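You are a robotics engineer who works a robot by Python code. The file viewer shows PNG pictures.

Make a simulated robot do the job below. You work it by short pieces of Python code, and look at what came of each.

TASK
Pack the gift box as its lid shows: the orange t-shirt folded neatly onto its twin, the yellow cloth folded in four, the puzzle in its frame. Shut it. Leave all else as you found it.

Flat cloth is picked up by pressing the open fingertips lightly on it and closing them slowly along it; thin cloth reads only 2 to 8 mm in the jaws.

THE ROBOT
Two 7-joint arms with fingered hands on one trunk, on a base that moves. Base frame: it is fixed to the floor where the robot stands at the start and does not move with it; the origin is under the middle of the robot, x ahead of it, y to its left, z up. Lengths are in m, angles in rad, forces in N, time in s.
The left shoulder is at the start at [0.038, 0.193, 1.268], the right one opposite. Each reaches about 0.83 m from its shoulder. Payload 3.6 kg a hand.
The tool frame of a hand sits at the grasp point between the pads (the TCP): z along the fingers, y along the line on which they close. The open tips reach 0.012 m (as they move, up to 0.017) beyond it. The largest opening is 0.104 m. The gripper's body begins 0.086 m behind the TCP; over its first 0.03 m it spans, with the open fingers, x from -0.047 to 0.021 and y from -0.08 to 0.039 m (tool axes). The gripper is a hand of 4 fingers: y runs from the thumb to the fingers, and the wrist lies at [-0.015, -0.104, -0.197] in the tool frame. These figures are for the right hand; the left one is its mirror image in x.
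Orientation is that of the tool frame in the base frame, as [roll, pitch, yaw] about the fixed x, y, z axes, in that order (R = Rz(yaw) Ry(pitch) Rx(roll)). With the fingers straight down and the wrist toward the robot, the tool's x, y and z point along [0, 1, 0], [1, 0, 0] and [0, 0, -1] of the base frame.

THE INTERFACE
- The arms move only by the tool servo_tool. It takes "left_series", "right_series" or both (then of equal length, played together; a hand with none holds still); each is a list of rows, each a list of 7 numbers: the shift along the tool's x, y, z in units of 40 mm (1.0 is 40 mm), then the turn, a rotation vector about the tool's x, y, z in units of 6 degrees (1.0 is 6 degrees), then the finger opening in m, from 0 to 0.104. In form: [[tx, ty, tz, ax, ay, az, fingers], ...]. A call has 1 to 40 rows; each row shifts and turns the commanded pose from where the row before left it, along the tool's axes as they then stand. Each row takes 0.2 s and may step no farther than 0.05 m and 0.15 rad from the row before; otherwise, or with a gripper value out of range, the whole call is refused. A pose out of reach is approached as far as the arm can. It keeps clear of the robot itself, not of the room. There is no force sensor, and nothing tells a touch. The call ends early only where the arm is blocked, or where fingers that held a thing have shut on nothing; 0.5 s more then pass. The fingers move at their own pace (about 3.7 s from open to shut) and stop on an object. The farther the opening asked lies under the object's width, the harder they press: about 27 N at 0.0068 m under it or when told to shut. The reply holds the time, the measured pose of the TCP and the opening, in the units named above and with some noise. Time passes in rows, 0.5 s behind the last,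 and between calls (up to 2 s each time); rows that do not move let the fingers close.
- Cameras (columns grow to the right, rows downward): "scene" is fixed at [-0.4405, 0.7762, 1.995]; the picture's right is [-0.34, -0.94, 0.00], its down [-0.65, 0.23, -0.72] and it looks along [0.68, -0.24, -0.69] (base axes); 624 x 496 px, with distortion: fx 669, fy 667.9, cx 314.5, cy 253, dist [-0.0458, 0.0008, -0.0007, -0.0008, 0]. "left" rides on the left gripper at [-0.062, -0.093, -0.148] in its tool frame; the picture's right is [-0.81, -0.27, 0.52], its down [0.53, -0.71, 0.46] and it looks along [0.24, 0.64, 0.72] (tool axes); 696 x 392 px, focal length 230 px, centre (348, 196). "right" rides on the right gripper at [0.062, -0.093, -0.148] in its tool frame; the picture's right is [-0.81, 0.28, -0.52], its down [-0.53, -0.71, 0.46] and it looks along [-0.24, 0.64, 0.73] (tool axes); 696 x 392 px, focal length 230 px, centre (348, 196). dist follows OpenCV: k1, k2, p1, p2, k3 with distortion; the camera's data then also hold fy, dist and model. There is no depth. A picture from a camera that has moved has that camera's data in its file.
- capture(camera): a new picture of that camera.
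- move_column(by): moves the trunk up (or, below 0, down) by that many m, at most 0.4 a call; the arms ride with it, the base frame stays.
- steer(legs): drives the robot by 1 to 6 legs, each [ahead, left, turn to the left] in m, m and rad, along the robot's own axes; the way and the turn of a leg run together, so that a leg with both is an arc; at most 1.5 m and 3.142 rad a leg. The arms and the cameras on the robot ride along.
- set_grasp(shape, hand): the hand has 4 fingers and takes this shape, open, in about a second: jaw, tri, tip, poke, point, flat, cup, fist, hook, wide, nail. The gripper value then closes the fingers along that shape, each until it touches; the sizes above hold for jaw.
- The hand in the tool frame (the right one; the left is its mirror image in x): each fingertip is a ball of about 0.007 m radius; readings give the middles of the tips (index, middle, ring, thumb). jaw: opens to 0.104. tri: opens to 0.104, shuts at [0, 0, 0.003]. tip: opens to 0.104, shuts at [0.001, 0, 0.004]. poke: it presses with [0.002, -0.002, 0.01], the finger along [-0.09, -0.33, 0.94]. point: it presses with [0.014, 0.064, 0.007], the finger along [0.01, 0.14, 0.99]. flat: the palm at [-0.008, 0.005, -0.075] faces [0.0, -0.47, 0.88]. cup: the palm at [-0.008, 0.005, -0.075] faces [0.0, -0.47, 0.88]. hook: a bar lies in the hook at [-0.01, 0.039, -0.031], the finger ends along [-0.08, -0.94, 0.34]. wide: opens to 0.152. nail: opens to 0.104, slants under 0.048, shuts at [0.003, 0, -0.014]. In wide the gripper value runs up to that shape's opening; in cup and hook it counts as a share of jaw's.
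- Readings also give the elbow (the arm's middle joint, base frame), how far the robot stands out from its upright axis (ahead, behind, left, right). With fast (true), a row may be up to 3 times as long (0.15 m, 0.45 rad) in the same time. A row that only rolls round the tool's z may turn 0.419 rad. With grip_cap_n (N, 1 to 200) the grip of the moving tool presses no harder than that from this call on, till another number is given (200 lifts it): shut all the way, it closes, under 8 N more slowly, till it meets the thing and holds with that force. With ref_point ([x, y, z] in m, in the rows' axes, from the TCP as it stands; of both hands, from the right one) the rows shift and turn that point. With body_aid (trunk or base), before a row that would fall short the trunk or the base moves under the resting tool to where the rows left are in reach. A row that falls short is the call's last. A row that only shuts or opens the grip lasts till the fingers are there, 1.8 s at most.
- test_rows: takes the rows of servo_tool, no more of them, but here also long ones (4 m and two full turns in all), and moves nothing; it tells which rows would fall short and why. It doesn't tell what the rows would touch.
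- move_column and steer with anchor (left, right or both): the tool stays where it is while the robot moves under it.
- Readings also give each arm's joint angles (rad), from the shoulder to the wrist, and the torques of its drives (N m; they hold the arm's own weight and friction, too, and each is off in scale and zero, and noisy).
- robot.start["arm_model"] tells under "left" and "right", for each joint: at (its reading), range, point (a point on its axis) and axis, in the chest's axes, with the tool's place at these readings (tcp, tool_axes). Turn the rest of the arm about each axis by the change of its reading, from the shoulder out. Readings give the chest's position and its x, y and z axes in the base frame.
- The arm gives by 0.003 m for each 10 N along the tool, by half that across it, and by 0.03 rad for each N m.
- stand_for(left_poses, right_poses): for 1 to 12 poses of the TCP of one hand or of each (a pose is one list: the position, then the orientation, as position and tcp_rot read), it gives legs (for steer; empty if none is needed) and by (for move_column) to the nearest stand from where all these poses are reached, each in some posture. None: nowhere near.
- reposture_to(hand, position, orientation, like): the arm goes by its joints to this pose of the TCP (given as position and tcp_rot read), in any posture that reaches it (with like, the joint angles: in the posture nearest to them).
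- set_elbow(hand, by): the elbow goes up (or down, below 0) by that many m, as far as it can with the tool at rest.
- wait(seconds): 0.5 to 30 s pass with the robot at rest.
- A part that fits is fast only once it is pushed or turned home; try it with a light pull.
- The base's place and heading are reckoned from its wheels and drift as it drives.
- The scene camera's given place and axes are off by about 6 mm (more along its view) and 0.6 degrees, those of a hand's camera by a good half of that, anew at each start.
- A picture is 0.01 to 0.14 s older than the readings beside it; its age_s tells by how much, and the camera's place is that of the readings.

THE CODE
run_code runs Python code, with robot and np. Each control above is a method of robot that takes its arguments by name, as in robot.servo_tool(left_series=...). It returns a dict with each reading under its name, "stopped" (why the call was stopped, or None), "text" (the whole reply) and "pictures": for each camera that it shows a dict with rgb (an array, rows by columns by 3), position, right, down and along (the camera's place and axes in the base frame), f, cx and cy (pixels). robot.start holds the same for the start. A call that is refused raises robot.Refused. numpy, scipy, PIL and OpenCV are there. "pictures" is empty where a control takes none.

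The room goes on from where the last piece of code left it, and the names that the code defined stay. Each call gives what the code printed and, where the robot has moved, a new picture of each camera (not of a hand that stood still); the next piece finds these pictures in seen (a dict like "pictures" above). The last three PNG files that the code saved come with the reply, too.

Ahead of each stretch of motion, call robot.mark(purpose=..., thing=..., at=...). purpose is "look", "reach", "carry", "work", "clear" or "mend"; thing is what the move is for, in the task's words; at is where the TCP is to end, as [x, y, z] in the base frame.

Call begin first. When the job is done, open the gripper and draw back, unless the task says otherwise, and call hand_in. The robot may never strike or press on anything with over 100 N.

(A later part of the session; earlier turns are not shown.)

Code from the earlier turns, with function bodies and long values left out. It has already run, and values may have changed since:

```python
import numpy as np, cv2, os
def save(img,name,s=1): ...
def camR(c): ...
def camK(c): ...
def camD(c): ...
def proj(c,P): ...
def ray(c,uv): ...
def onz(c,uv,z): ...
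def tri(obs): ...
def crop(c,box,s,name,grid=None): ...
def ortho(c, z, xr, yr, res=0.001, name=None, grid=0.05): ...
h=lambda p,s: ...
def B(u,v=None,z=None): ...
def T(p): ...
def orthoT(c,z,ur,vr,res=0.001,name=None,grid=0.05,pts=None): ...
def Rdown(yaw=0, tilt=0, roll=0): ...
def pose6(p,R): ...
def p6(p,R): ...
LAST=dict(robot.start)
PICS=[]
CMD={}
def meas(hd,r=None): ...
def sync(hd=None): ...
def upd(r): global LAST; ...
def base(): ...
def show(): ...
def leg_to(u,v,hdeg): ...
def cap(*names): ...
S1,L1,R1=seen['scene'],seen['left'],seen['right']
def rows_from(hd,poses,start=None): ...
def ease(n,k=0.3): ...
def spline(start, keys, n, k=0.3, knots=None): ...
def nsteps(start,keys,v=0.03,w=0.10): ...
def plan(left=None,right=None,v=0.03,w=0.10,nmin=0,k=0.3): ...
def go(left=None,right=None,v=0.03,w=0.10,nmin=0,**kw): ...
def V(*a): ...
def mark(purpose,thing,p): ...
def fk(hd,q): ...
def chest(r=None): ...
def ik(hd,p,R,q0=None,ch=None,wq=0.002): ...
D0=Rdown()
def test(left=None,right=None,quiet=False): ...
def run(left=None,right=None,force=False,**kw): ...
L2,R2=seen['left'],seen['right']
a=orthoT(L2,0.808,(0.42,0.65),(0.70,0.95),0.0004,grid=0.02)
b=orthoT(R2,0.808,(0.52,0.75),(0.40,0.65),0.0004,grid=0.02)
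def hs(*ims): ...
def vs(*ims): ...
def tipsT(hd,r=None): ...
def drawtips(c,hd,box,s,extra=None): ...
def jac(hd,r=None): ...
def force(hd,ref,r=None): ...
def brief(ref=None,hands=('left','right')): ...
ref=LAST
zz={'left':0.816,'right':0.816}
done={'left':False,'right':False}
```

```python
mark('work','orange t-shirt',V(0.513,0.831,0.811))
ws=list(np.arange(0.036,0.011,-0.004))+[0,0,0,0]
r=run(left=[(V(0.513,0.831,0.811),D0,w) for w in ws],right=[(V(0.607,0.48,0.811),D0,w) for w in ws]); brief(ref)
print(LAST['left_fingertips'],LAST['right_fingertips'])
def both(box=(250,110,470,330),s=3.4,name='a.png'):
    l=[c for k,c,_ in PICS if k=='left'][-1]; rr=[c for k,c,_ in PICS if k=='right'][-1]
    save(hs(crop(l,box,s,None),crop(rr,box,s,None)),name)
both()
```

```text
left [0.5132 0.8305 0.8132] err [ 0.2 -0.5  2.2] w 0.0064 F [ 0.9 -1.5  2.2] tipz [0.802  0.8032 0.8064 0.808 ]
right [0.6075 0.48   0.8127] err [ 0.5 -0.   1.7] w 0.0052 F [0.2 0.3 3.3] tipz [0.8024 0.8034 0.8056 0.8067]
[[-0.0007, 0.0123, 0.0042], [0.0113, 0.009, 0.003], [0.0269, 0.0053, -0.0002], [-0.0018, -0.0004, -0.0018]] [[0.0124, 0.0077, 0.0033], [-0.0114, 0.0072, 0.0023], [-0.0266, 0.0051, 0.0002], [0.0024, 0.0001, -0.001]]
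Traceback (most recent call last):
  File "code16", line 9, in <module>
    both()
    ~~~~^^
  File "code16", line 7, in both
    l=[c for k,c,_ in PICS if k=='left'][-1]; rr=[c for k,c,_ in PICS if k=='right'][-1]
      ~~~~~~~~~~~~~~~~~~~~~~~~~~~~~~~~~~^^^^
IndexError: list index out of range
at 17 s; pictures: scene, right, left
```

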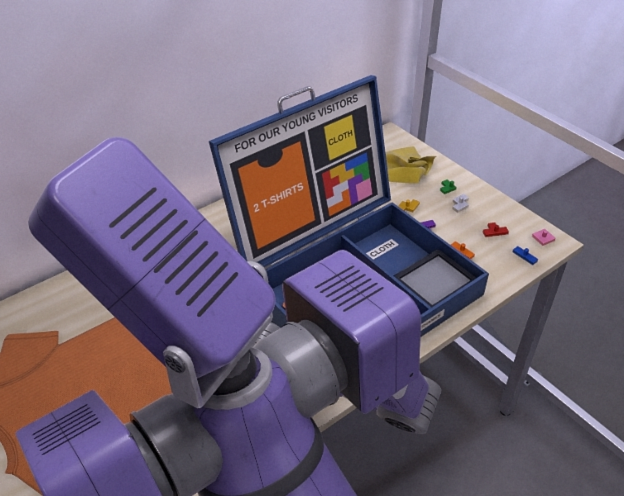

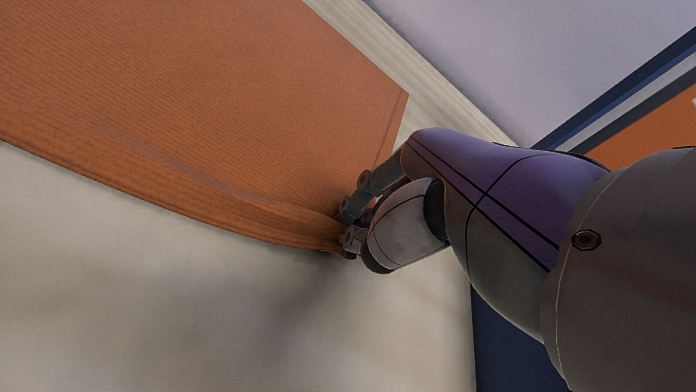

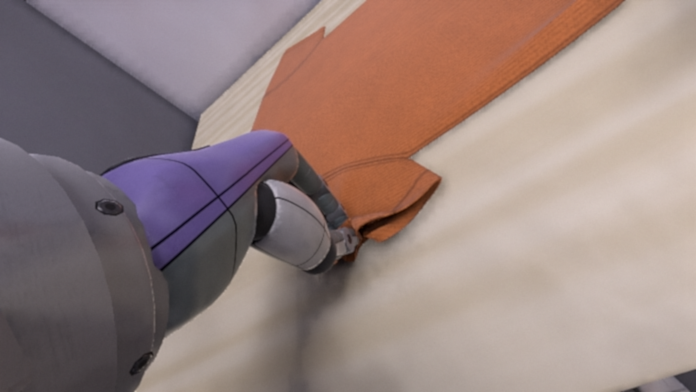

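```python
def both(box=(260,140,470,300),s=3.6,name='a.png',src=None):
    src=src or seen
    save(hs(crop(src['left'],box,s,None),crop(src['right'],box,s,None)),name)
both((290,160,450,290),4.8)
def top(z=0.806,ur=(0.38,1.1),vr=(0.35,1.1),res=0.001,name='b.png',src=None,cams=('left','right'),grid=0.05,pts=None):
    src=src or seen
    save(hs(*[orthoT(src[k],z,ur,vr,res,grid=grid,pts=pts) for k in cams]),name)
top()
```

```text
at 17 s; pictures: a.png, b.png
```

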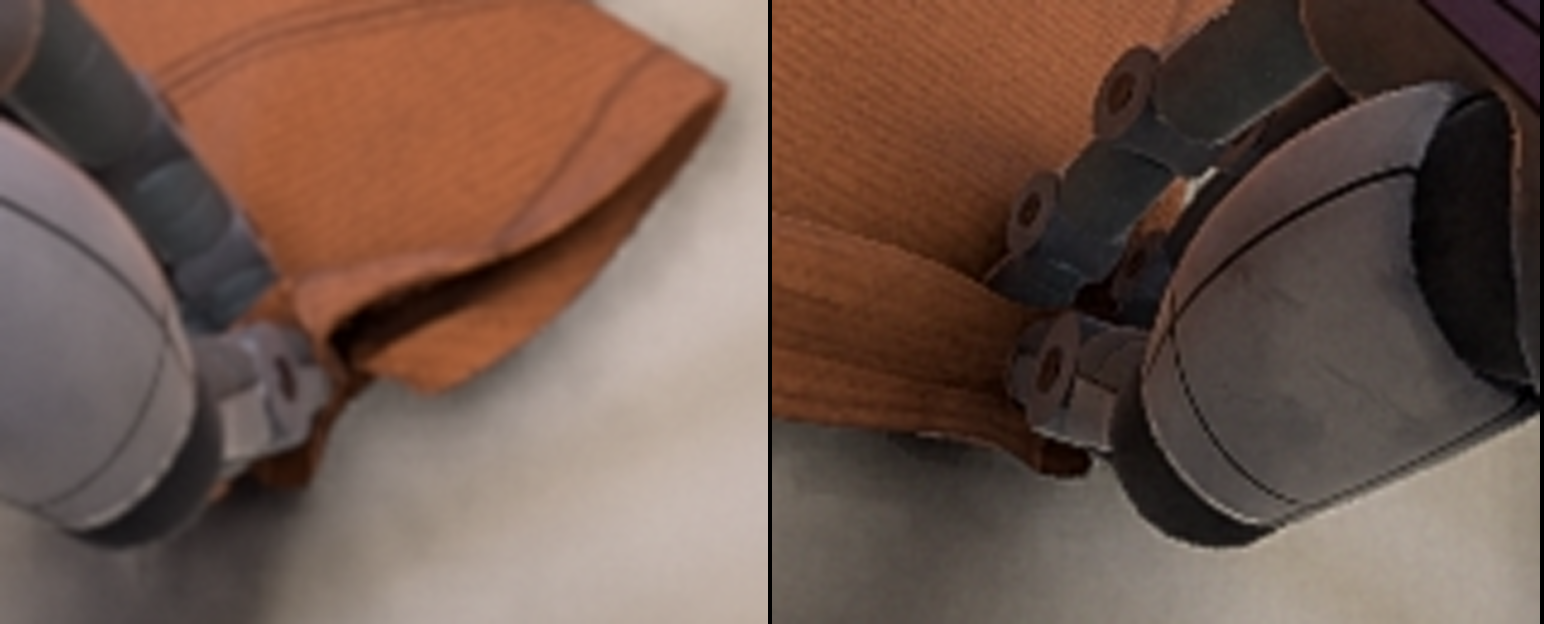

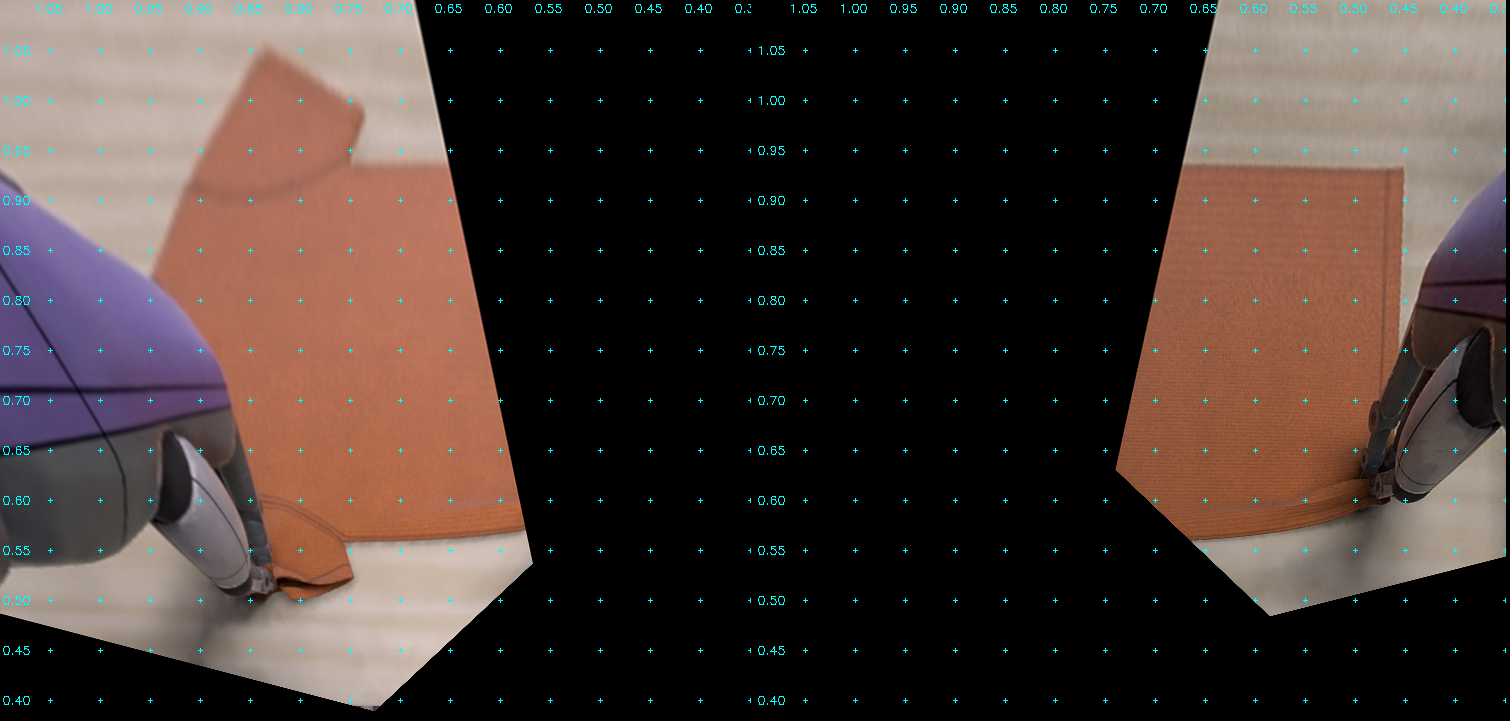

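```python
mark('work','orange t-shirt',V(0.432,0.833,0.821))
pl=plan(left=[(V(0.503,0.831,0.82),D0,0),(V(0.432,0.833,0.821),D0,0)],right=[(V(0.597,0.48,0.82),D0,0),(V(0.526,0.478,0.821),D0,0)],v=0.015)
r=run(**pl); show()
cur=dict(zip(('left','right'),cap('left','right'))); top(src=cur,ur=(0.33,1.05))
```

```text
left p [0.4326 0.8332 0.8213] err [0.6 0.2 0.3] rot err [-0.  -0.1 -0.1] w 0.0013 elbow [0.056 0.943 1.045] q [-0.53  0.32 -0.16  2.45 -0.15 -0.98  0.42]
right p [0.5264 0.4775 0.8212] err [ 0.4 -0.5  0.2] rot err [-0.2 -0.  -0.2] w 0.0011 elbow [0.178 0.307 1.007] q [-0.09  0.56 -0.35  2.29 -0.04 -1.18  0.66]
t 19.2 base [0.2167 0.6562 0.019 ] chest [0.235  0.6567 1.2737] pitch 16.9 [-0.491, 0.045] [0.36, 0.26, 0.35, 0.42]
at 20 s; pictures: scene, right, left, b.png
```

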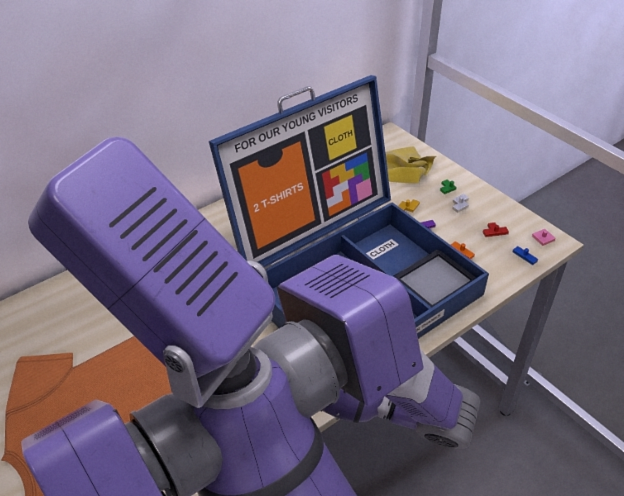

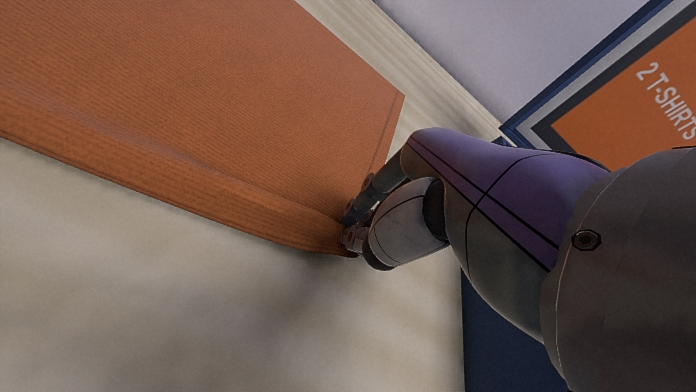

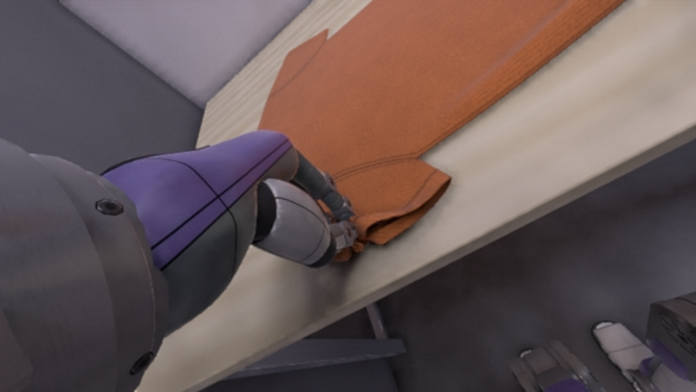

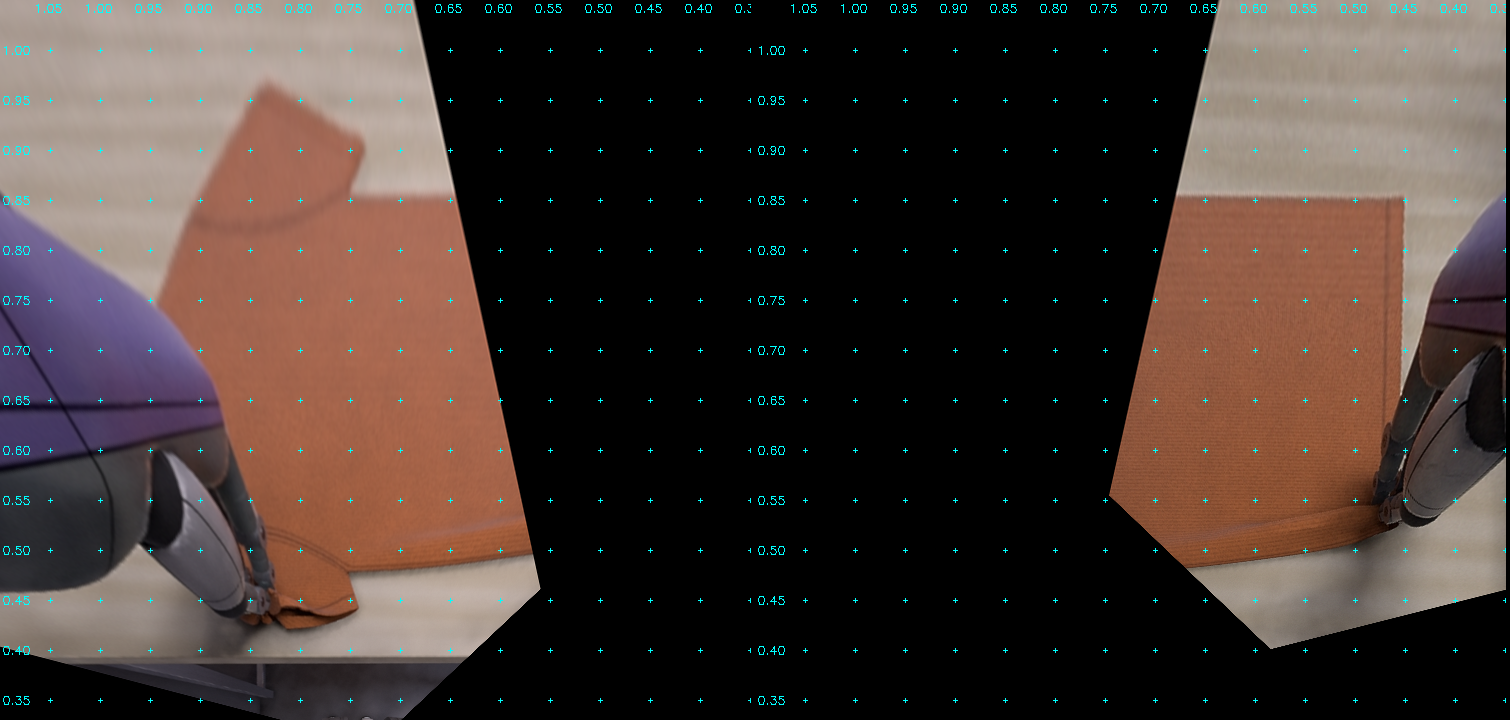

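```python
def arc(hd,uf,r0,r1,z1,tilt1,n,v1=None,sgn=1,hs_=0.9,tp=1.0,yaw=0,tilt0=0):
    p0=CMD[hd][0]; out=[]
    for s in ease(n,0.25):
        ph=np.pi*s; r=r0+(r1-r0)*s
        out.append((V(uf-sgn*r*np.cos(ph),p0[1]+((v1-p0[1])*s if v1 else 0),p0[2]+(z1-p0[2])*s+hs_*r*np.sin(ph)),Rdown(yaw,tilt0+(tilt1-tilt0)*min(1,s/tp)),0))
    return out
pl=dict(left=arc('left',0.571,0.139,0.128,0.826,-30,26,hs_=0.85,tp=0.35),right=arc('right',0.571,0.045,0.04,0.824,-30,26,hs_=0.9,tp=0.8))
ok=test(**pl)
for hd in pl:
    q=None
    for p,R,g in pl[hd][::3]:
        q,e,J=ik(hd,p,R,q); print(hd,p,q.round(2),round(e,4))
```

```text
TEST: left hand would fall short: row 4, 5, 6, 7, 8, 9 (row 4: joint 4 at its end (1 is at the shoulder); short by 0.014 m and 0.052 rad; another posture of the arm reaches the last pose; with body_aid the robot looks for a place from which the rows are in reach)
left [0.4322 0.833  0.8245] [-0.52  0.32 -0.16  2.46 -0.14 -1.01  0.41] 0.0
left [0.4374 0.833  0.8512] [-0.36  0.37 -0.17  2.49 -0.01 -1.29  0.41] 0.0149
left [0.4641 0.833  0.8944] [ 0.03  0.3  -0.14  2.49  0.19 -1.89  0.34] 0.0134
left [0.5123 0.833  0.9262] [ 0.51  0.68 -0.44  2.33  0.73 -1.99  0.83] 0.0001
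left [0.571 0.833 0.937] [ 0.7   0.62 -0.48  2.13  0.75 -1.99  0.76] 0.0
left [0.6283 0.833  0.9252] [ 0.82  0.56 -0.53  1.89  0.72 -1.91  0.65] 0.0
left [0.673  0.833  0.8939] [ 0.89  0.5  -0.58  1.64  0.67 -1.78  0.55] 0.0
left [0.6957 0.833  0.8534] [ 0.91  0.44 -0.61  1.45  0.62 -1.65  0.49] 0.0
left [0.699  0.833  0.8292] [ 0.9   0.42 -0.63  1.37  0.61 -1.57  0.46] 0.0
right [0.5261 0.478  0.8222] [-0.08  0.56 -0.35  2.3  -0.02 -1.19  0.66] 0.0
right [0.5279 0.478  0.8314] [-0.03  0.57 -0.34  2.31  0.04 -1.28  0.64] 0.0
right [0.5366 0.478  0.8463] [ 0.09  0.56 -0.34  2.31  0.16 -1.45  0.6 ] 0.0
right [0.5522 0.478  0.8571] [ 0.23  0.53 -0.34  2.25  0.28 -1.6   0.57] 0.0
right [0.571  0.478  0.8607] [ 0.36  0.5  -0.35  2.15  0.36 -1.7   0.54] 0.0
right [0.5891 0.478  0.8568] [ 0.47  0.46 -0.36  2.01  0.42 -1.77  0.5 ] 0.0
right [0.6031 0.478  0.8464] [ 0.56  0.42 -0.38  1.85  0.45 -1.8   0.46] 0.0
right [0.6101 0.478  0.833 ] [ 0.57  0.41 -0.39  1.79  0.44 -1.76  0.45] 0.0
right [0.611 0.478 0.825] [ 0.57  0.4  -0.39  1.76  0.44 -1.74  0.44] 0.0
at 21 s; pictures: scene
```

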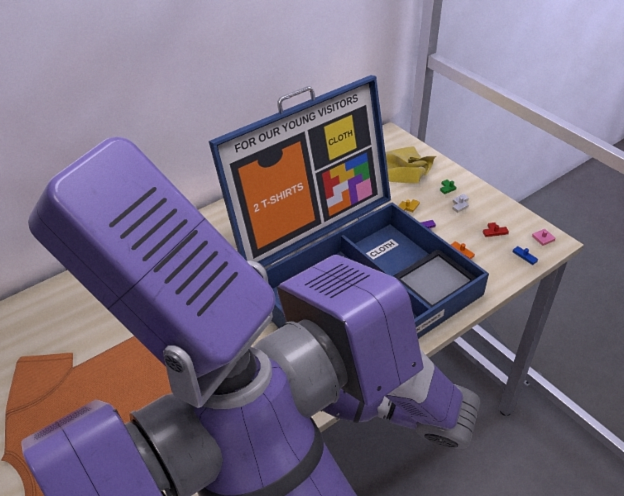

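```python
kl=[(V(0.472,0.834,0.856),Rdown(0,-12),0),(V(0.52,0.834,0.898),Rdown(0,-18),0),(V(0.571,0.834,0.928),Rdown(0,-20),0),(V(0.635,0.834,0.915),Rdown(0,-25),0),(V(0.683,0.834,0.872),Rdown(0,-30),0),(V(0.699,0.834,0.826),Rdown(0,-30),0)]
pl=dict(left=spline(CMD['left'],kl,26,0.25),right=arc('right',0.571,0.045,0.04,0.824,-30,26,hs_=0.9,tp=0.8))
mark('work','orange t-shirt',V(0.699,0.834,0.826))
r=run(**pl); show()
cur=dict(zip(('left','right'),cap('left','right'))); top(src=cur,ur=(0.38,1.05),z=0.808); both(src=cur)
```

```text
left p [0.6993 0.8334 0.826 ] err [ 0.3 -0.6 -0. ] rot err [ 0.   0.1 -0.1] w 0.0008 elbow [0.434 0.94  1.027] q [ 0.85  0.34 -0.48  1.36  0.48 -1.62  0.37]
right p [0.6113 0.478  0.8243] err [0.3 0.  0.3] rot err [ 0.1  0.1 -0.1] w 0.001 elbow [0.358 0.352 0.995] q [ 0.57  0.4  -0.39  1.76  0.44 -1.73  0.44]
t 26.1 base [0.2168 0.6561 0.019 ] chest [0.2349 0.6567 1.2735] pitch 16.9 [-0.491, 0.045] [0.56, 0.26, 0.36, 0.38]
at 26 s; pictures: scene, right, left, b.png, a.png
```

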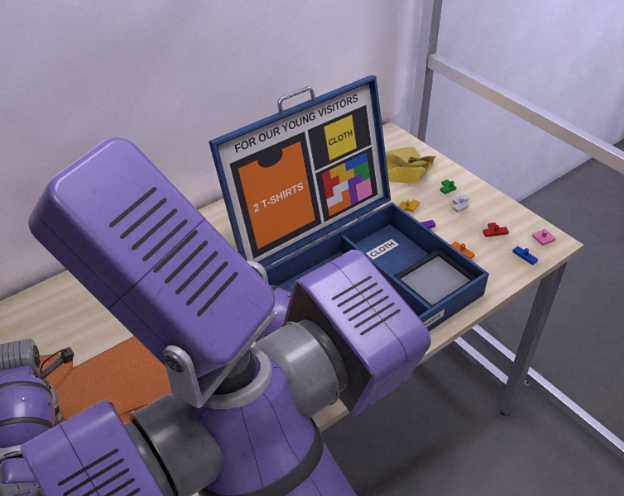

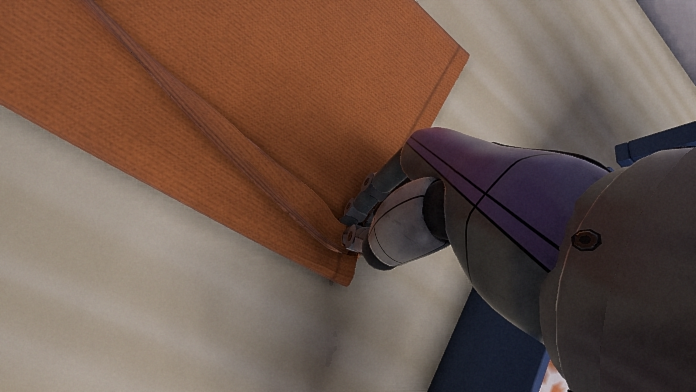

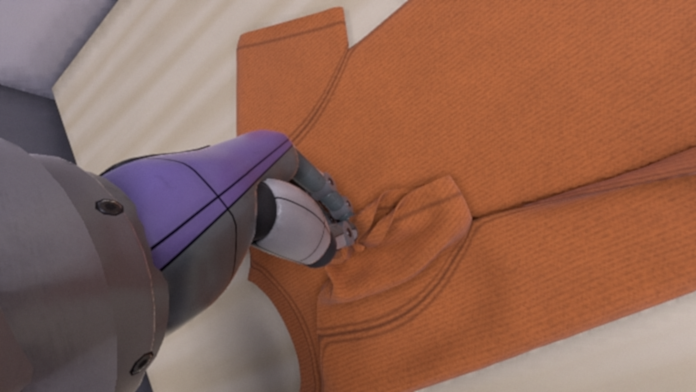

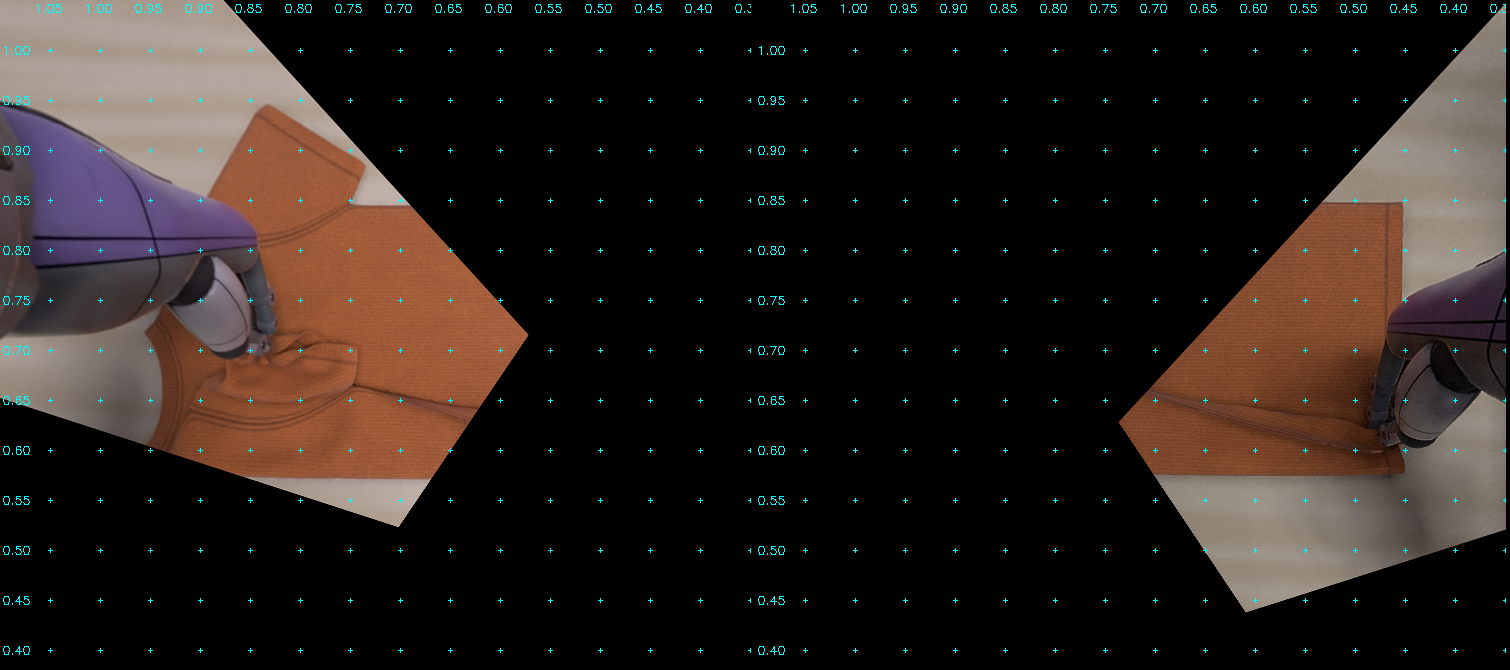

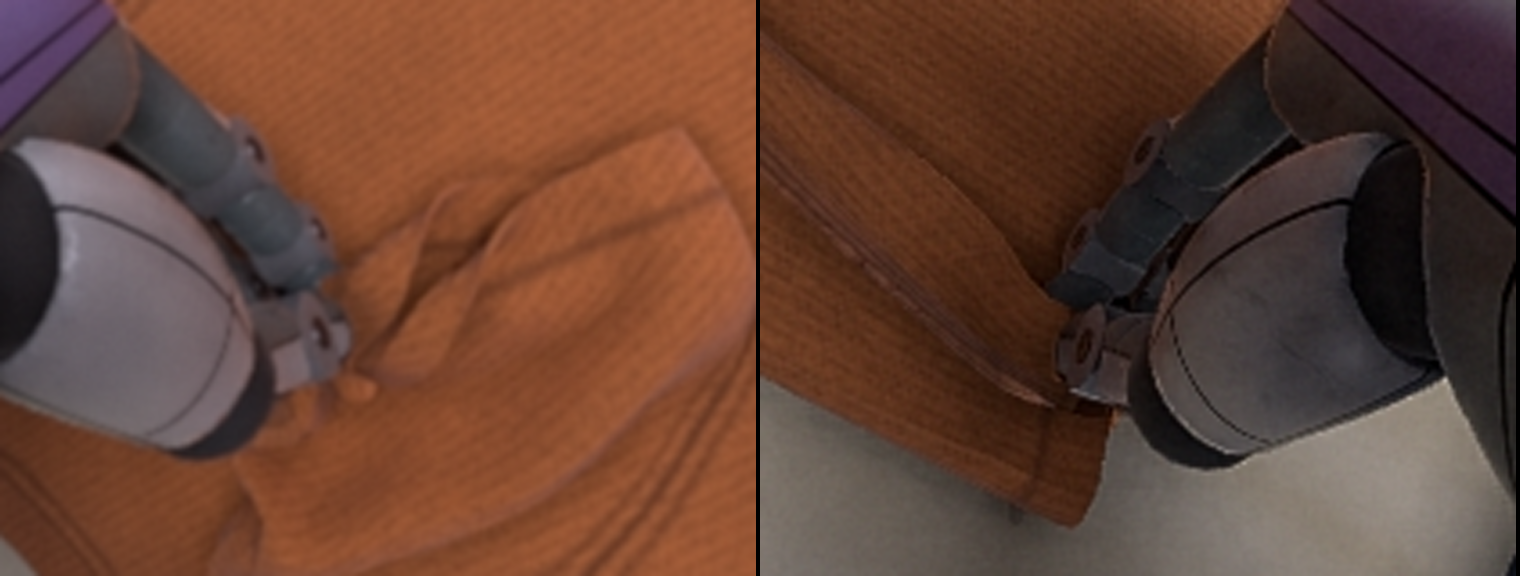

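```python
mark('clear','orange t-shirt',V(0.80,0.834,0.88))
def sweep(u0,v,sg=1,z=0.824):
    return [(V(u0+sg*0.004,v,z),Rdown(0,-22),0.014),(V(u0+sg*0.018,v,z),Rdown(0,-10),0.028),(V(u0+sg*0.045,v,z),Rdown(0,0),0.036),(V(u0+sg*0.082,v,z+0.002),Rdown(0,4),0.04),(V(u0+sg*0.1,v,0.88),Rdown(0,0),0.04)]
kn=[0,1.2,2.2,3.2,4.4,6]
pl=dict(left=spline(CMD['left'],sweep(0.708,0.834,1,0.825),20,0.1,kn),right=spline(CMD['right'],sweep(0.611,0.478),20,0.1,kn))
r=run(**pl); show()
cur=dict(zip(('left','right'),cap('left','right'))); top(src=cur,ur=(0.38,1.05),z=0.808)
```

```text
left p [0.8084 0.8335 0.8802] err [ 0.4 -0.5  0.2] rot err [-0.1  0.  -0.2] w 0.0389 elbow [0.434 0.944 1.029] q [ 0.85  0.35 -0.45  1.45  0.29 -1.23  0.4 ]
right p [0.7112 0.4779 0.8805] err [ 0.2 -0.1  0.5] rot err [-0.2  0.  -0. ] w 0.0394 elbow [0.355 0.346 0.996] q [ 0.56  0.42 -0.37  1.88  0.22 -1.37  0.46]
t 31.0 base [0.2167 0.6562 0.019 ] chest [0.2349 0.6567 1.2735] pitch 16.9 [-0.491, 0.045] [0.66, 0.26, 0.36, 0.38]
at 31 s; pictures: scene, right, left, b.png
```

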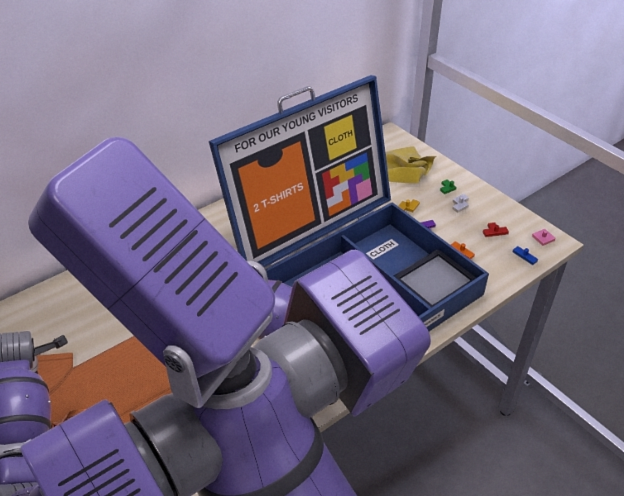

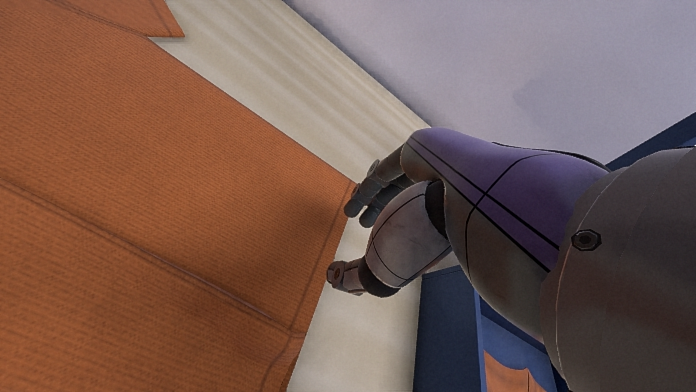

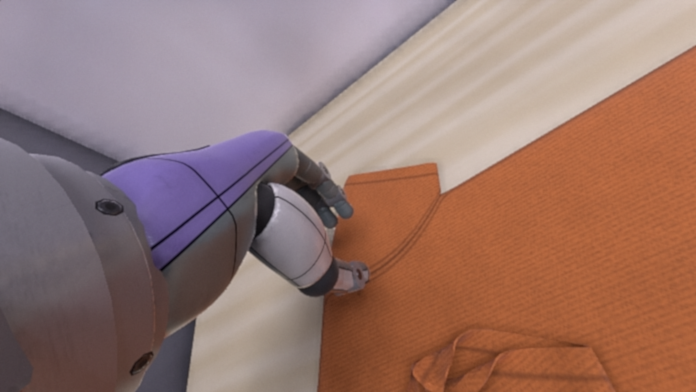

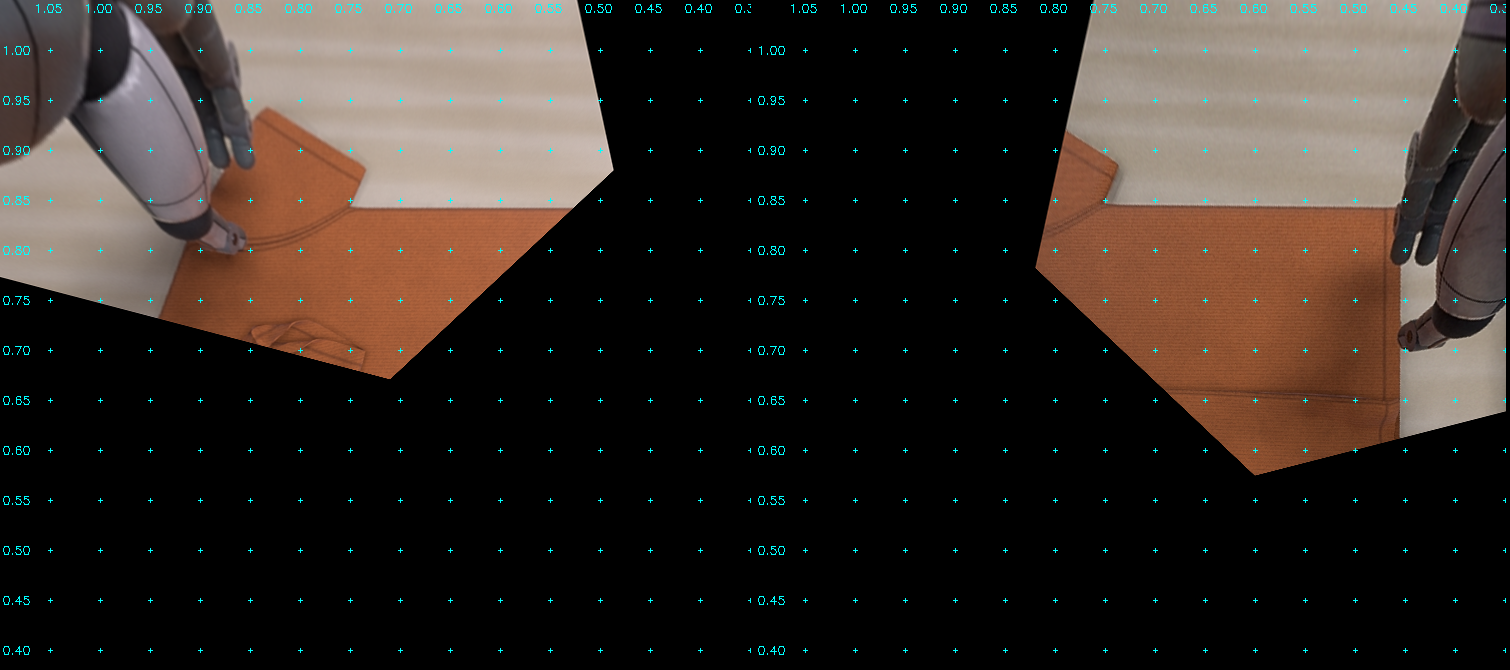

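```python
for u in (0.82,0.84,0.86,0.88,0.905):
    q,e,J=ik('left',V(u,0.83,0.811),D0); print(u,q.round(2),round(e,4))
test(left=[(V(0.905,0.83,0.811),D0,.04)],right=[(V(0.808,0.477,0.811),D0,.04)])
print(robot.stand_for(left_poses=[pose6([0.905,0.83,0.811],D0)],right_poses=[pose6([0.808,0.477,0.811],D0)])['text'])
crop(cur['left'],(380,290,660,392),5,'a.png');
```

```text
0.82 [ 0.85  0.28 -0.48  1.19  0.25 -1.    0.38] 0.0
0.84 [ 0.93  0.25 -0.49  1.07  0.26 -0.95  0.35] 0.0
0.86 [ 1.    0.21 -0.49  0.91  0.28 -0.89  0.31] 0.0
0.88 [ 1.1   0.16 -0.49  0.72  0.3  -0.81  0.26] 0.0001
0.905 [ 1.32  0.04 -0.44  0.23  0.35 -0.59  0.11] 0.0015
TEST: every row is in reach
legs: [[0.075, 0.0, 0.0]]
by: -0.1
at 31 s; pictures: scene, a.png
```

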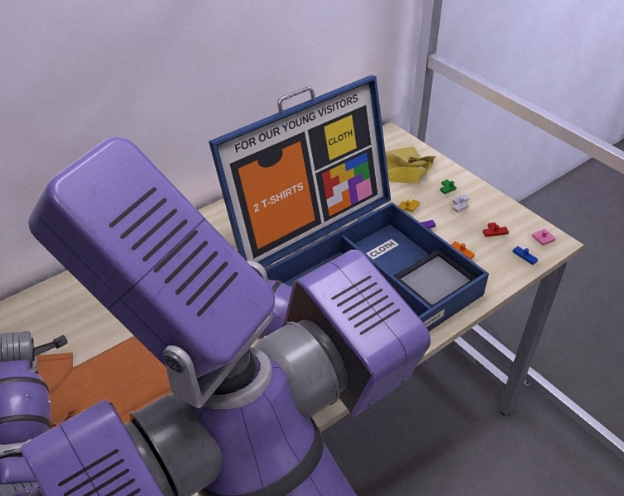

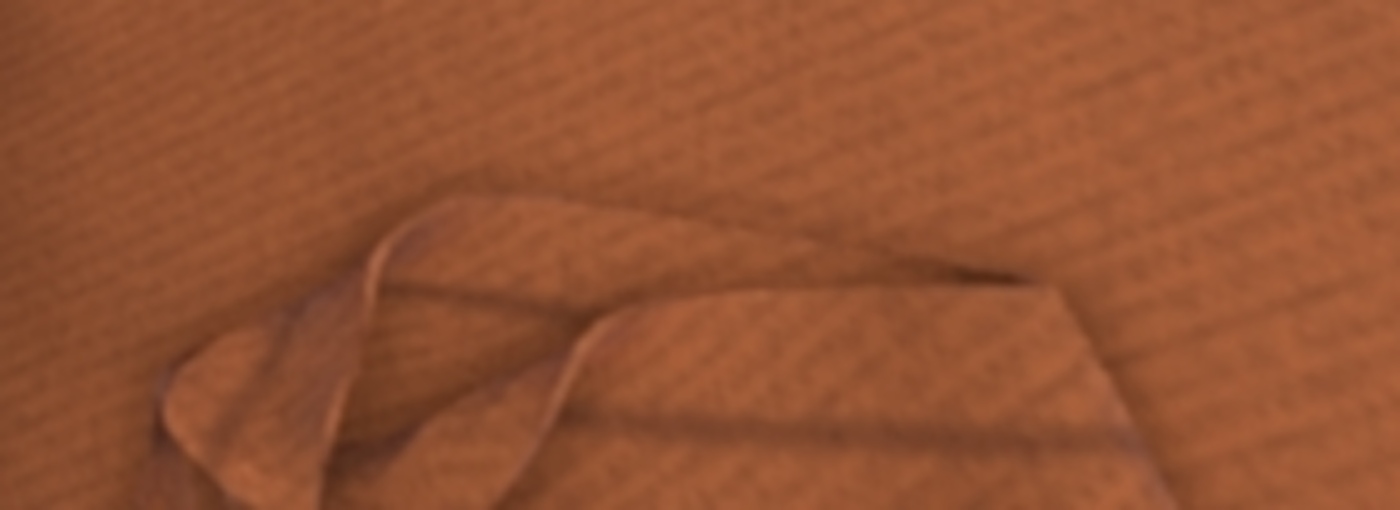

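```python
mark('reach','orange t-shirt',V(0.905,0.83,0.83))
r=upd(robot.move_column(by=-0.13,anchor='both')); show()
for u in (0.88,0.905):
    q,e,J=ik('left',V(u,0.83,0.811),D0); print(u,q.round(2),round(e,4),J[3])
```

```text
STOPPED: the arm was blocked; the commanded pose is now the measured one
left p [0.8085 0.834  0.8825] err [ 0.5 -0.   2.5] rot err [-0.1 -0.1 -0.2] w 0.039 elbow [0.475 0.96  0.942] q [ 1.09  0.4  -0.38  1.76  0.35 -1.57  0.43]
right p [0.7108 0.4772 0.8844] err [-0.2 -0.8  4.4] rot err [-0.3 -0.2 -0.1] w 0.0394 elbow [0.41  0.336 0.91 ] q [ 0.84  0.45 -0.3   2.17  0.32 -1.73  0.48]
t 33.4 base [0.2167 0.6562 0.019 ] chest [0.2683 0.6574 1.1767] pitch 28.2 [-0.4, 0.136] [0.66, 0.26, 0.38, 0.39]
0.88 [ 1.2   0.29 -0.44  1.29  0.3  -1.24  0.34] 0.0 [0.5029 0.9257 0.9537]
0.905 [ 1.28  0.25 -0.45  1.13  0.31 -1.17  0.31] 0.0 [0.5218 0.9133 0.9702]
at 34 s; pictures: scene, right
```

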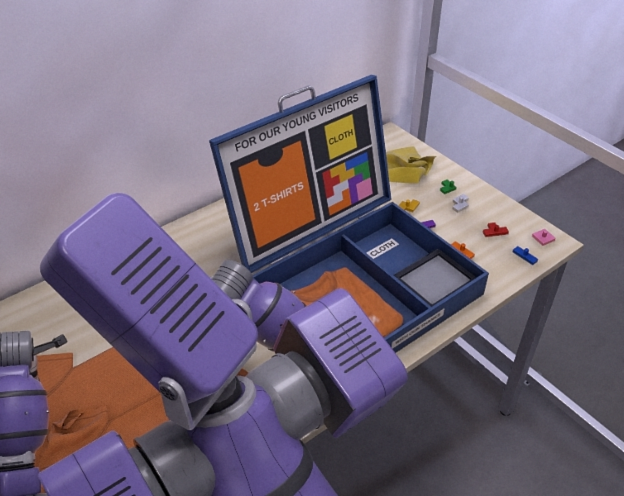

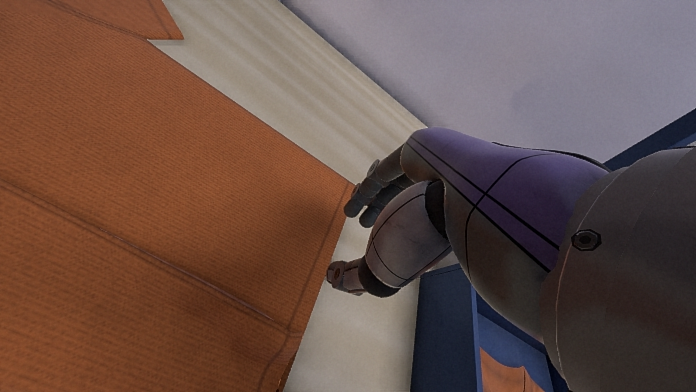

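```python
print(r['text'])
S2=seen['scene']
d=np.abs(S2['rgb'].astype(int)-S1['rgb'].astype(int)).clip(0,85)*3
save(hs(crop(S1,(200,60,500,360),2.5,None),crop(d.astype(np.uint8),(200,60,500,360),2.5,None)),'a.png')
g1=cv2.cvtColor(S1['rgb'],cv2.COLOR_RGB2GRAY).astype(np.float32); g2=cv2.cvtColor(S2['rgb'],cv2.COLOR_RGB2GRAY).astype(np.float32)
print(cv2.phaseCorrelate(g1[100:228,240:368],g2[100:228,240:368]),cv2.phaseCorrelate(g1[240:304,420:500],g2[240:304,420:500]))
crop(S2,(0,340,160,480),6,'b.png');
```

```text
t: 33.4
left_position: [0.5149, 1.0412, 0.8825]
left_tcp_rot: [3.14, 0.002, 1.878]
left_width: 0.039
left_shape: jaw
left_fingertips: [[-0.0055, 0.0267, 0.0049], [0.0108, 0.0269, 0.0049], [0.0272, 0.0274, 0.0003], [0.0002, -0.027, 0.0029]]
left_joint angles: [1.094, 0.398, -0.384, 1.765, 0.351, -1.566, 0.428]
left_joint torques: [9.1, 3.39, 3.99, 4.17, -0.17, 0.65, 0.04]
left_elbow: [0.159, 1.059, 0.942]
right_position: [0.5309, 0.6716, 0.8844]
right_tcp_rot: [3.138, 0.005, 1.88]
right_width: 0.0394
right_shape: jaw
right_fingertips: [[0.0059, 0.0278, 0.0043], [-0.0104, 0.0263, 0.004], [-0.0271, 0.0273, 0.0006], [-0.0003, -0.0275, 0.003]]
right_joint angles: [0.845, 0.449, -0.297, 2.173, 0.319, -1.731, 0.483]
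right_joint torques: [9.76, 3.31, 2.89, 4.72, -0.34, 0.43, 0.25]
right_elbow: [0.288, 0.445, 0.91]
trunk travel left (down, up): [-0.4, 0.136]
robot x, y, heading: [0.0057, 0.691, 0.311]
stands out: [0.66, 0.26, 0.38, 0.39]
chest position: [0.0545, 0.7079, 1.1767]
chest axes: [[0.84, 0.2671, -0.4722], [-0.3033, 0.9529, -0.0006], [0.4498, 0.1438, 0.8815]]
stopped: the arm was blocked; the commanded pose is now the measured one
((0.2574044624091911, -0.6517262435420577), 0.9083132548257709) ((0.04329568351253954, -0.4872681846851208), 1.0025703325867652)
at 34 s; pictures: a.png, b.png
```

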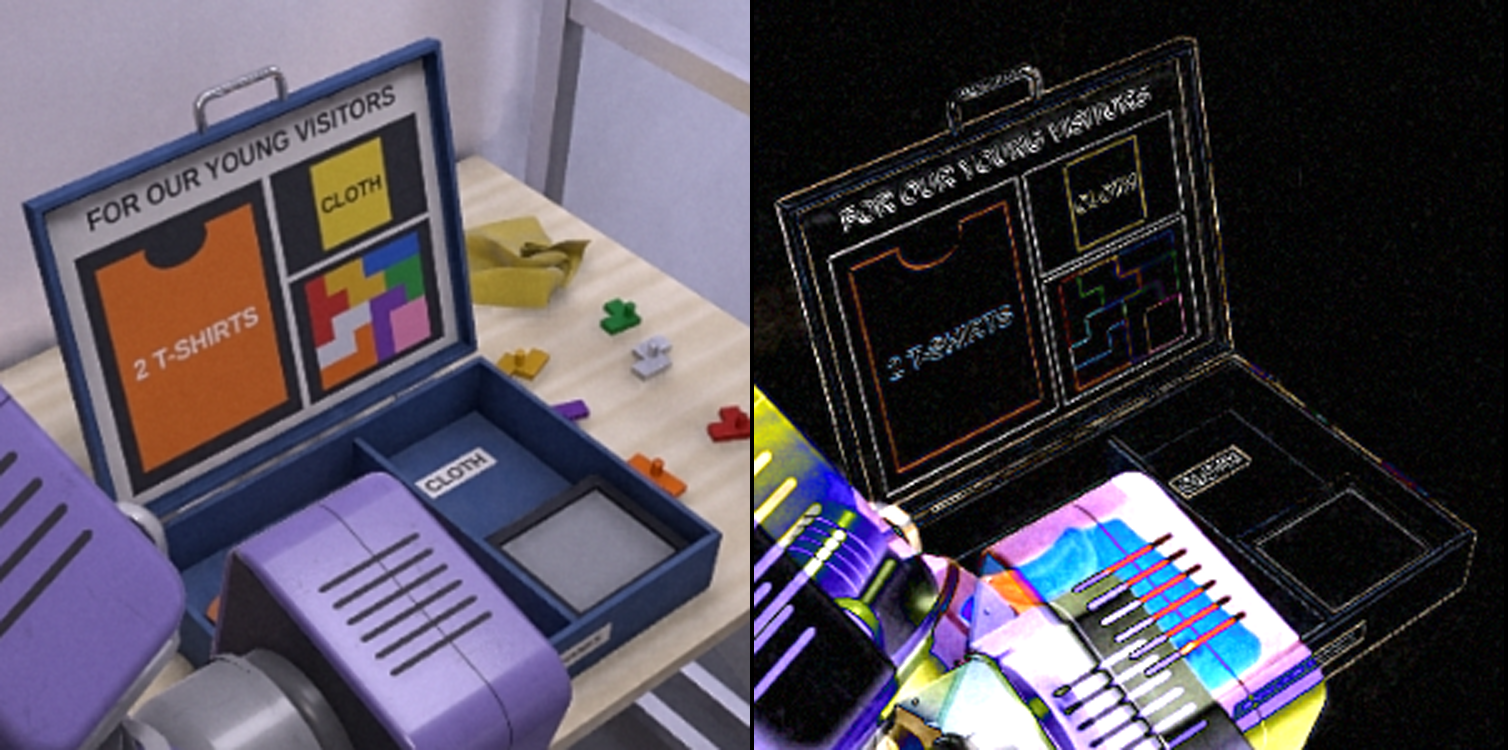

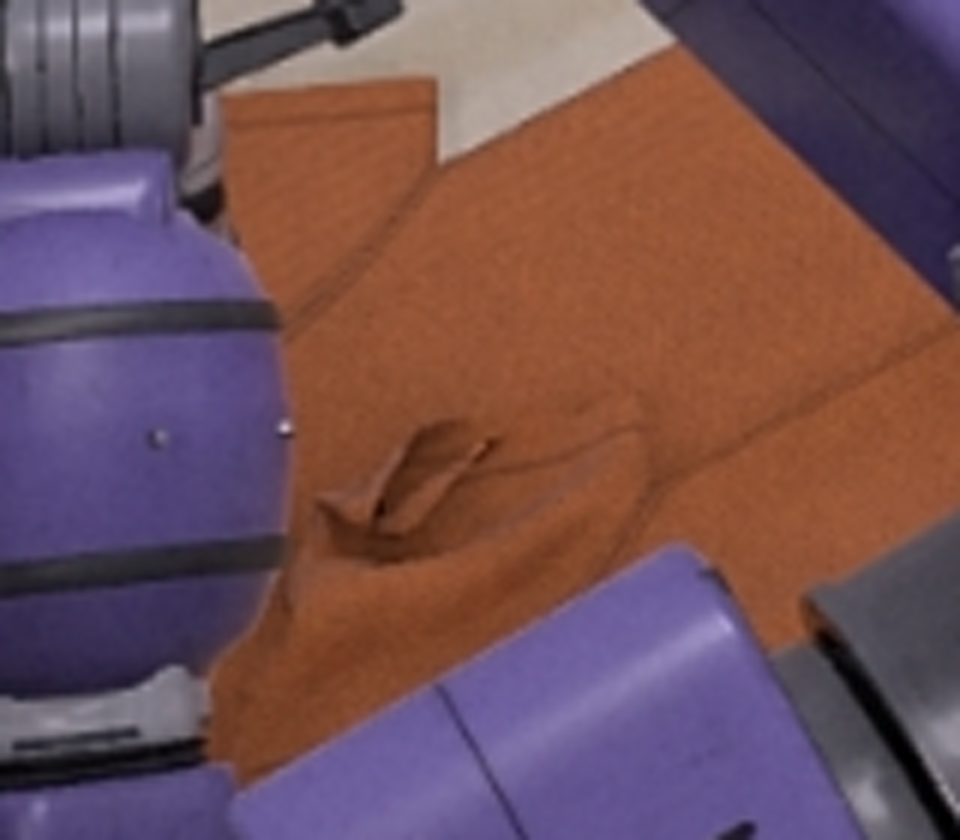

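```python
robot.mark(purpose='mend',thing='right elbow clear of the gift box',at=[float(x) for x in LAST['right_position']])
r=upd(robot.set_elbow(hand='right',by=0.09)); sync(); show()
BOX=dict(u0=0.443,u1=0.783,v0=-0.124,v1=0.328,z=0.88)
def clear(P):
    # distance of a point to table, box and open lid
    u,v,z=P; d=[]
    du=max(0.392-u,0); d.append(np.hypot(du,max(z-0.803,0)))
    d.append(np.linalg.norm([max(BOX['u0']-u,u-BOX['u1'],0),max(BOX['v0']-v,v-BOX['v1'],0),max(z-BOX['z'],0)]))
    if BOX.get('open',True):
        a=np.array([0.783,0.885]); e=np.array([0.10,0.325]); t=np.clip((np.array([u,z])-a)@e/(e@e),0,1)
        d.append(np.hypot(np.linalg.norm(np.array([u,z])-a-t*e),max(BOX['v0']-v,v-BOX['v1'],0)))
    return min(d)
def armclear(hd,ps,ch=None,q=None,verbose=False):
    worst=(9,None); em=0
    for p,R,g in ps:
        q,e,J=ik(hd,np.array(p),R,q,ch); em=max(em,e)
        pts=[(J[3]+(J[5]-J[3])*t,0.058) for t in (0,.25,.5,.75)]+[(J[5],0.05),(J[6],0.045)]
        c=min((clear(P)-rad,i) for i,(P,rad) in enumerate(pts))
        if verbose: print(hd,np.round(p,3),'q',q.round(2),'e %.4f'%e,'elb',J[3].round(3),'clr %.3f %d'%c)
        if c[0]<worst[0]: worst=(round(c[0],3),c[1],np.round(p,3))
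    return worst,round(em,4)
mark('reach','orange t-shirt',V(0.70,0.835,0.865))
pl=plan(left=[(V(0.70,0.835,0.865),D0,.04)],right=[(V(0.808,0.477,0.85),D0,.04)])
print(armclear('right',pl['right'][::2]),armclear('left',pl['left'][::2]))
```

```text
STOPPED: stopped (right hand): the arm was blocked; the commanded pose is now the measured one
left p [0.8082 0.8338 0.882 ] err [0. 0. 0.] rot err [0. 0. 0.] w 0.039 elbow [0.474 0.96  0.942] q [ 1.09  0.4  -0.38  1.77  0.35 -1.57  0.43]
right p [0.7112 0.4768 0.884 ] err [0. 0. 0.] rot err [0. 0. 0.] w 0.0394 elbow [0.416 0.307 0.929] q [ 0.89  0.56 -0.4   2.17  0.39 -1.69  0.61]
t 34.6 base [0.2168 0.6561 0.019 ] chest [0.2687 0.6567 1.1764] pitch 28.2 [-0.4, 0.136] [0.66, 0.26, 0.38, 0.42]
((np.float64(-0.003), 0, array([0.772, 0.477, 0.863])), np.float64(0.0)) ((np.float64(0.048), 0, array([0.7  , 0.835, 0.865])), np.float64(0.0))
at 35 s; pictures: scene
```

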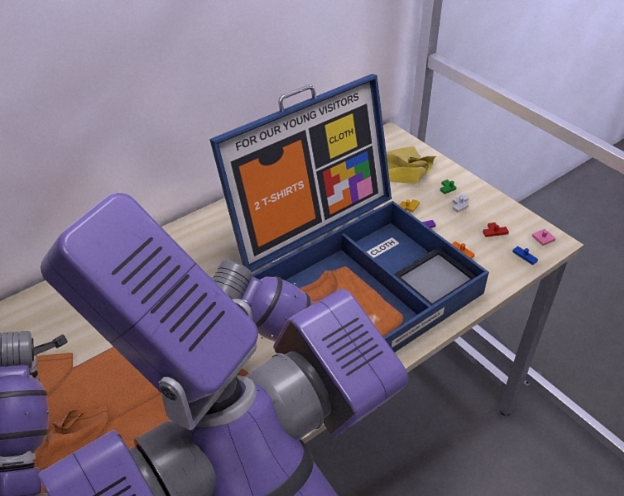

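```python
robot.mark(purpose='mend',thing='right elbow clear of the gift box',at=[float(x) for x in LAST['right_position']])
r=upd(robot.move_column(by=0.055,anchor='both')); sync(); show()
S2=cap('scene'); g2=cv2.cvtColor(S2['rgb'],cv2.COLOR_RGB2GRAY).astype(np.float32)
print(cv2.phaseCorrelate(g1[100:228,240:368],g2[100:228,240:368]),cv2.phaseCorrelate(g1[240:304,420:500],g2[240:304,420:500]))
pl=plan(left=[(V(0.70,0.835,0.865),D0,.04)],right=[(V(0.808,0.477,0.85),D0,.04)])
print(armclear('right',pl['right'][::2]+[(V(0.808,0.477,0.811),D0,0),(V(0.76,0.477,0.86),D0,0),(V(0.71,0.477,0.824),Rdown(0,25),0),(V(0.63,0.477,0.824),Rdown(0,0),0)],verbose=True),armclear('left',[(V(0.905,0.83,0.811),D0,0)],verbose=True))
```

```text
left p [0.8089 0.8334 0.881 ] err [0. 0. 0.] rot err [0. 0. 0.] w 0.039 elbow [0.449 0.954 0.991] q [ 0.95  0.38 -0.43  1.61  0.32 -1.38  0.42]
right p [0.7115 0.4769 0.8831] err [0. 0. 0.] rot err [0. 0. 0.] w 0.0394 elbow [0.384 0.307 0.98 ] q [ 0.73  0.56 -0.46  2.03  0.33 -1.48  0.61]
t 36.2 base [0.2167 0.6562 0.019 ] chest [0.253  0.6567 1.2338] pitch 22.6 [-0.455, 0.081] [0.66, 0.26, 0.37, 0.42]
((0.717937550558787, -1.3572928344710533), 0.8438278504181653) ((0.06298920491568083, -1.1976363233742333), 0.9708963125944138)
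right [0.723 0.477 0.879] q [ 0.75  0.55 -0.47  1.98  0.33 -1.46  0.59] e 0.0000 elb [0.391 0.312 0.98 ] clr 0.055 0
right [0.772 0.477 0.862] q [ 0.86  0.48 -0.49  1.75  0.33 -1.35  0.53] e 0.0000 elb [0.42  0.331 0.985] clr 0.049 0
right [0.808 0.477 0.85 ] q [ 0.94  0.43 -0.51  1.56  0.33 -1.27  0.48] e 0.0000 elb [0.444 0.348 0.992] clr 0.056 0
right [0.808 0.477 0.811] q [ 0.91  0.41 -0.53  1.47  0.3  -1.16  0.48] e 0.0000 elb [0.436 0.354 0.984] clr 0.049 0
right [0.76  0.477 0.86 ] q [ 0.82  0.5  -0.49  1.8   0.32 -1.36  0.54] e 0.0000 elb [0.411 0.327 0.982] clr 0.048 0
right [0.71  0.477 0.824] q [ 0.31  0.47 -0.37  2.   -0.23 -0.8   0.72] e 0.0000 elb [0.274 0.333 0.942] clr 0.048 2
right [0.63  0.477 0.824] q [ 0.37  0.56 -0.38  2.19  0.16 -1.36  0.61] e 0.0000 elb [0.29  0.307 0.956] clr 0.069 2
left [0.905 0.83  0.811] q [ 1.22  0.19 -0.48  0.84  0.3  -0.94  0.27] e 0.0001 elb [0.516 0.894 1.035] clr 0.116 5
((np.float64(0.048), 0, array([0.76 , 0.477, 0.86 ])), np.float64(0.0)) ((np.float64(0.116), 5, array([0.905, 0.83 , 0.811])), np.float64(0.0001))
at 36 s; pictures: scene
```

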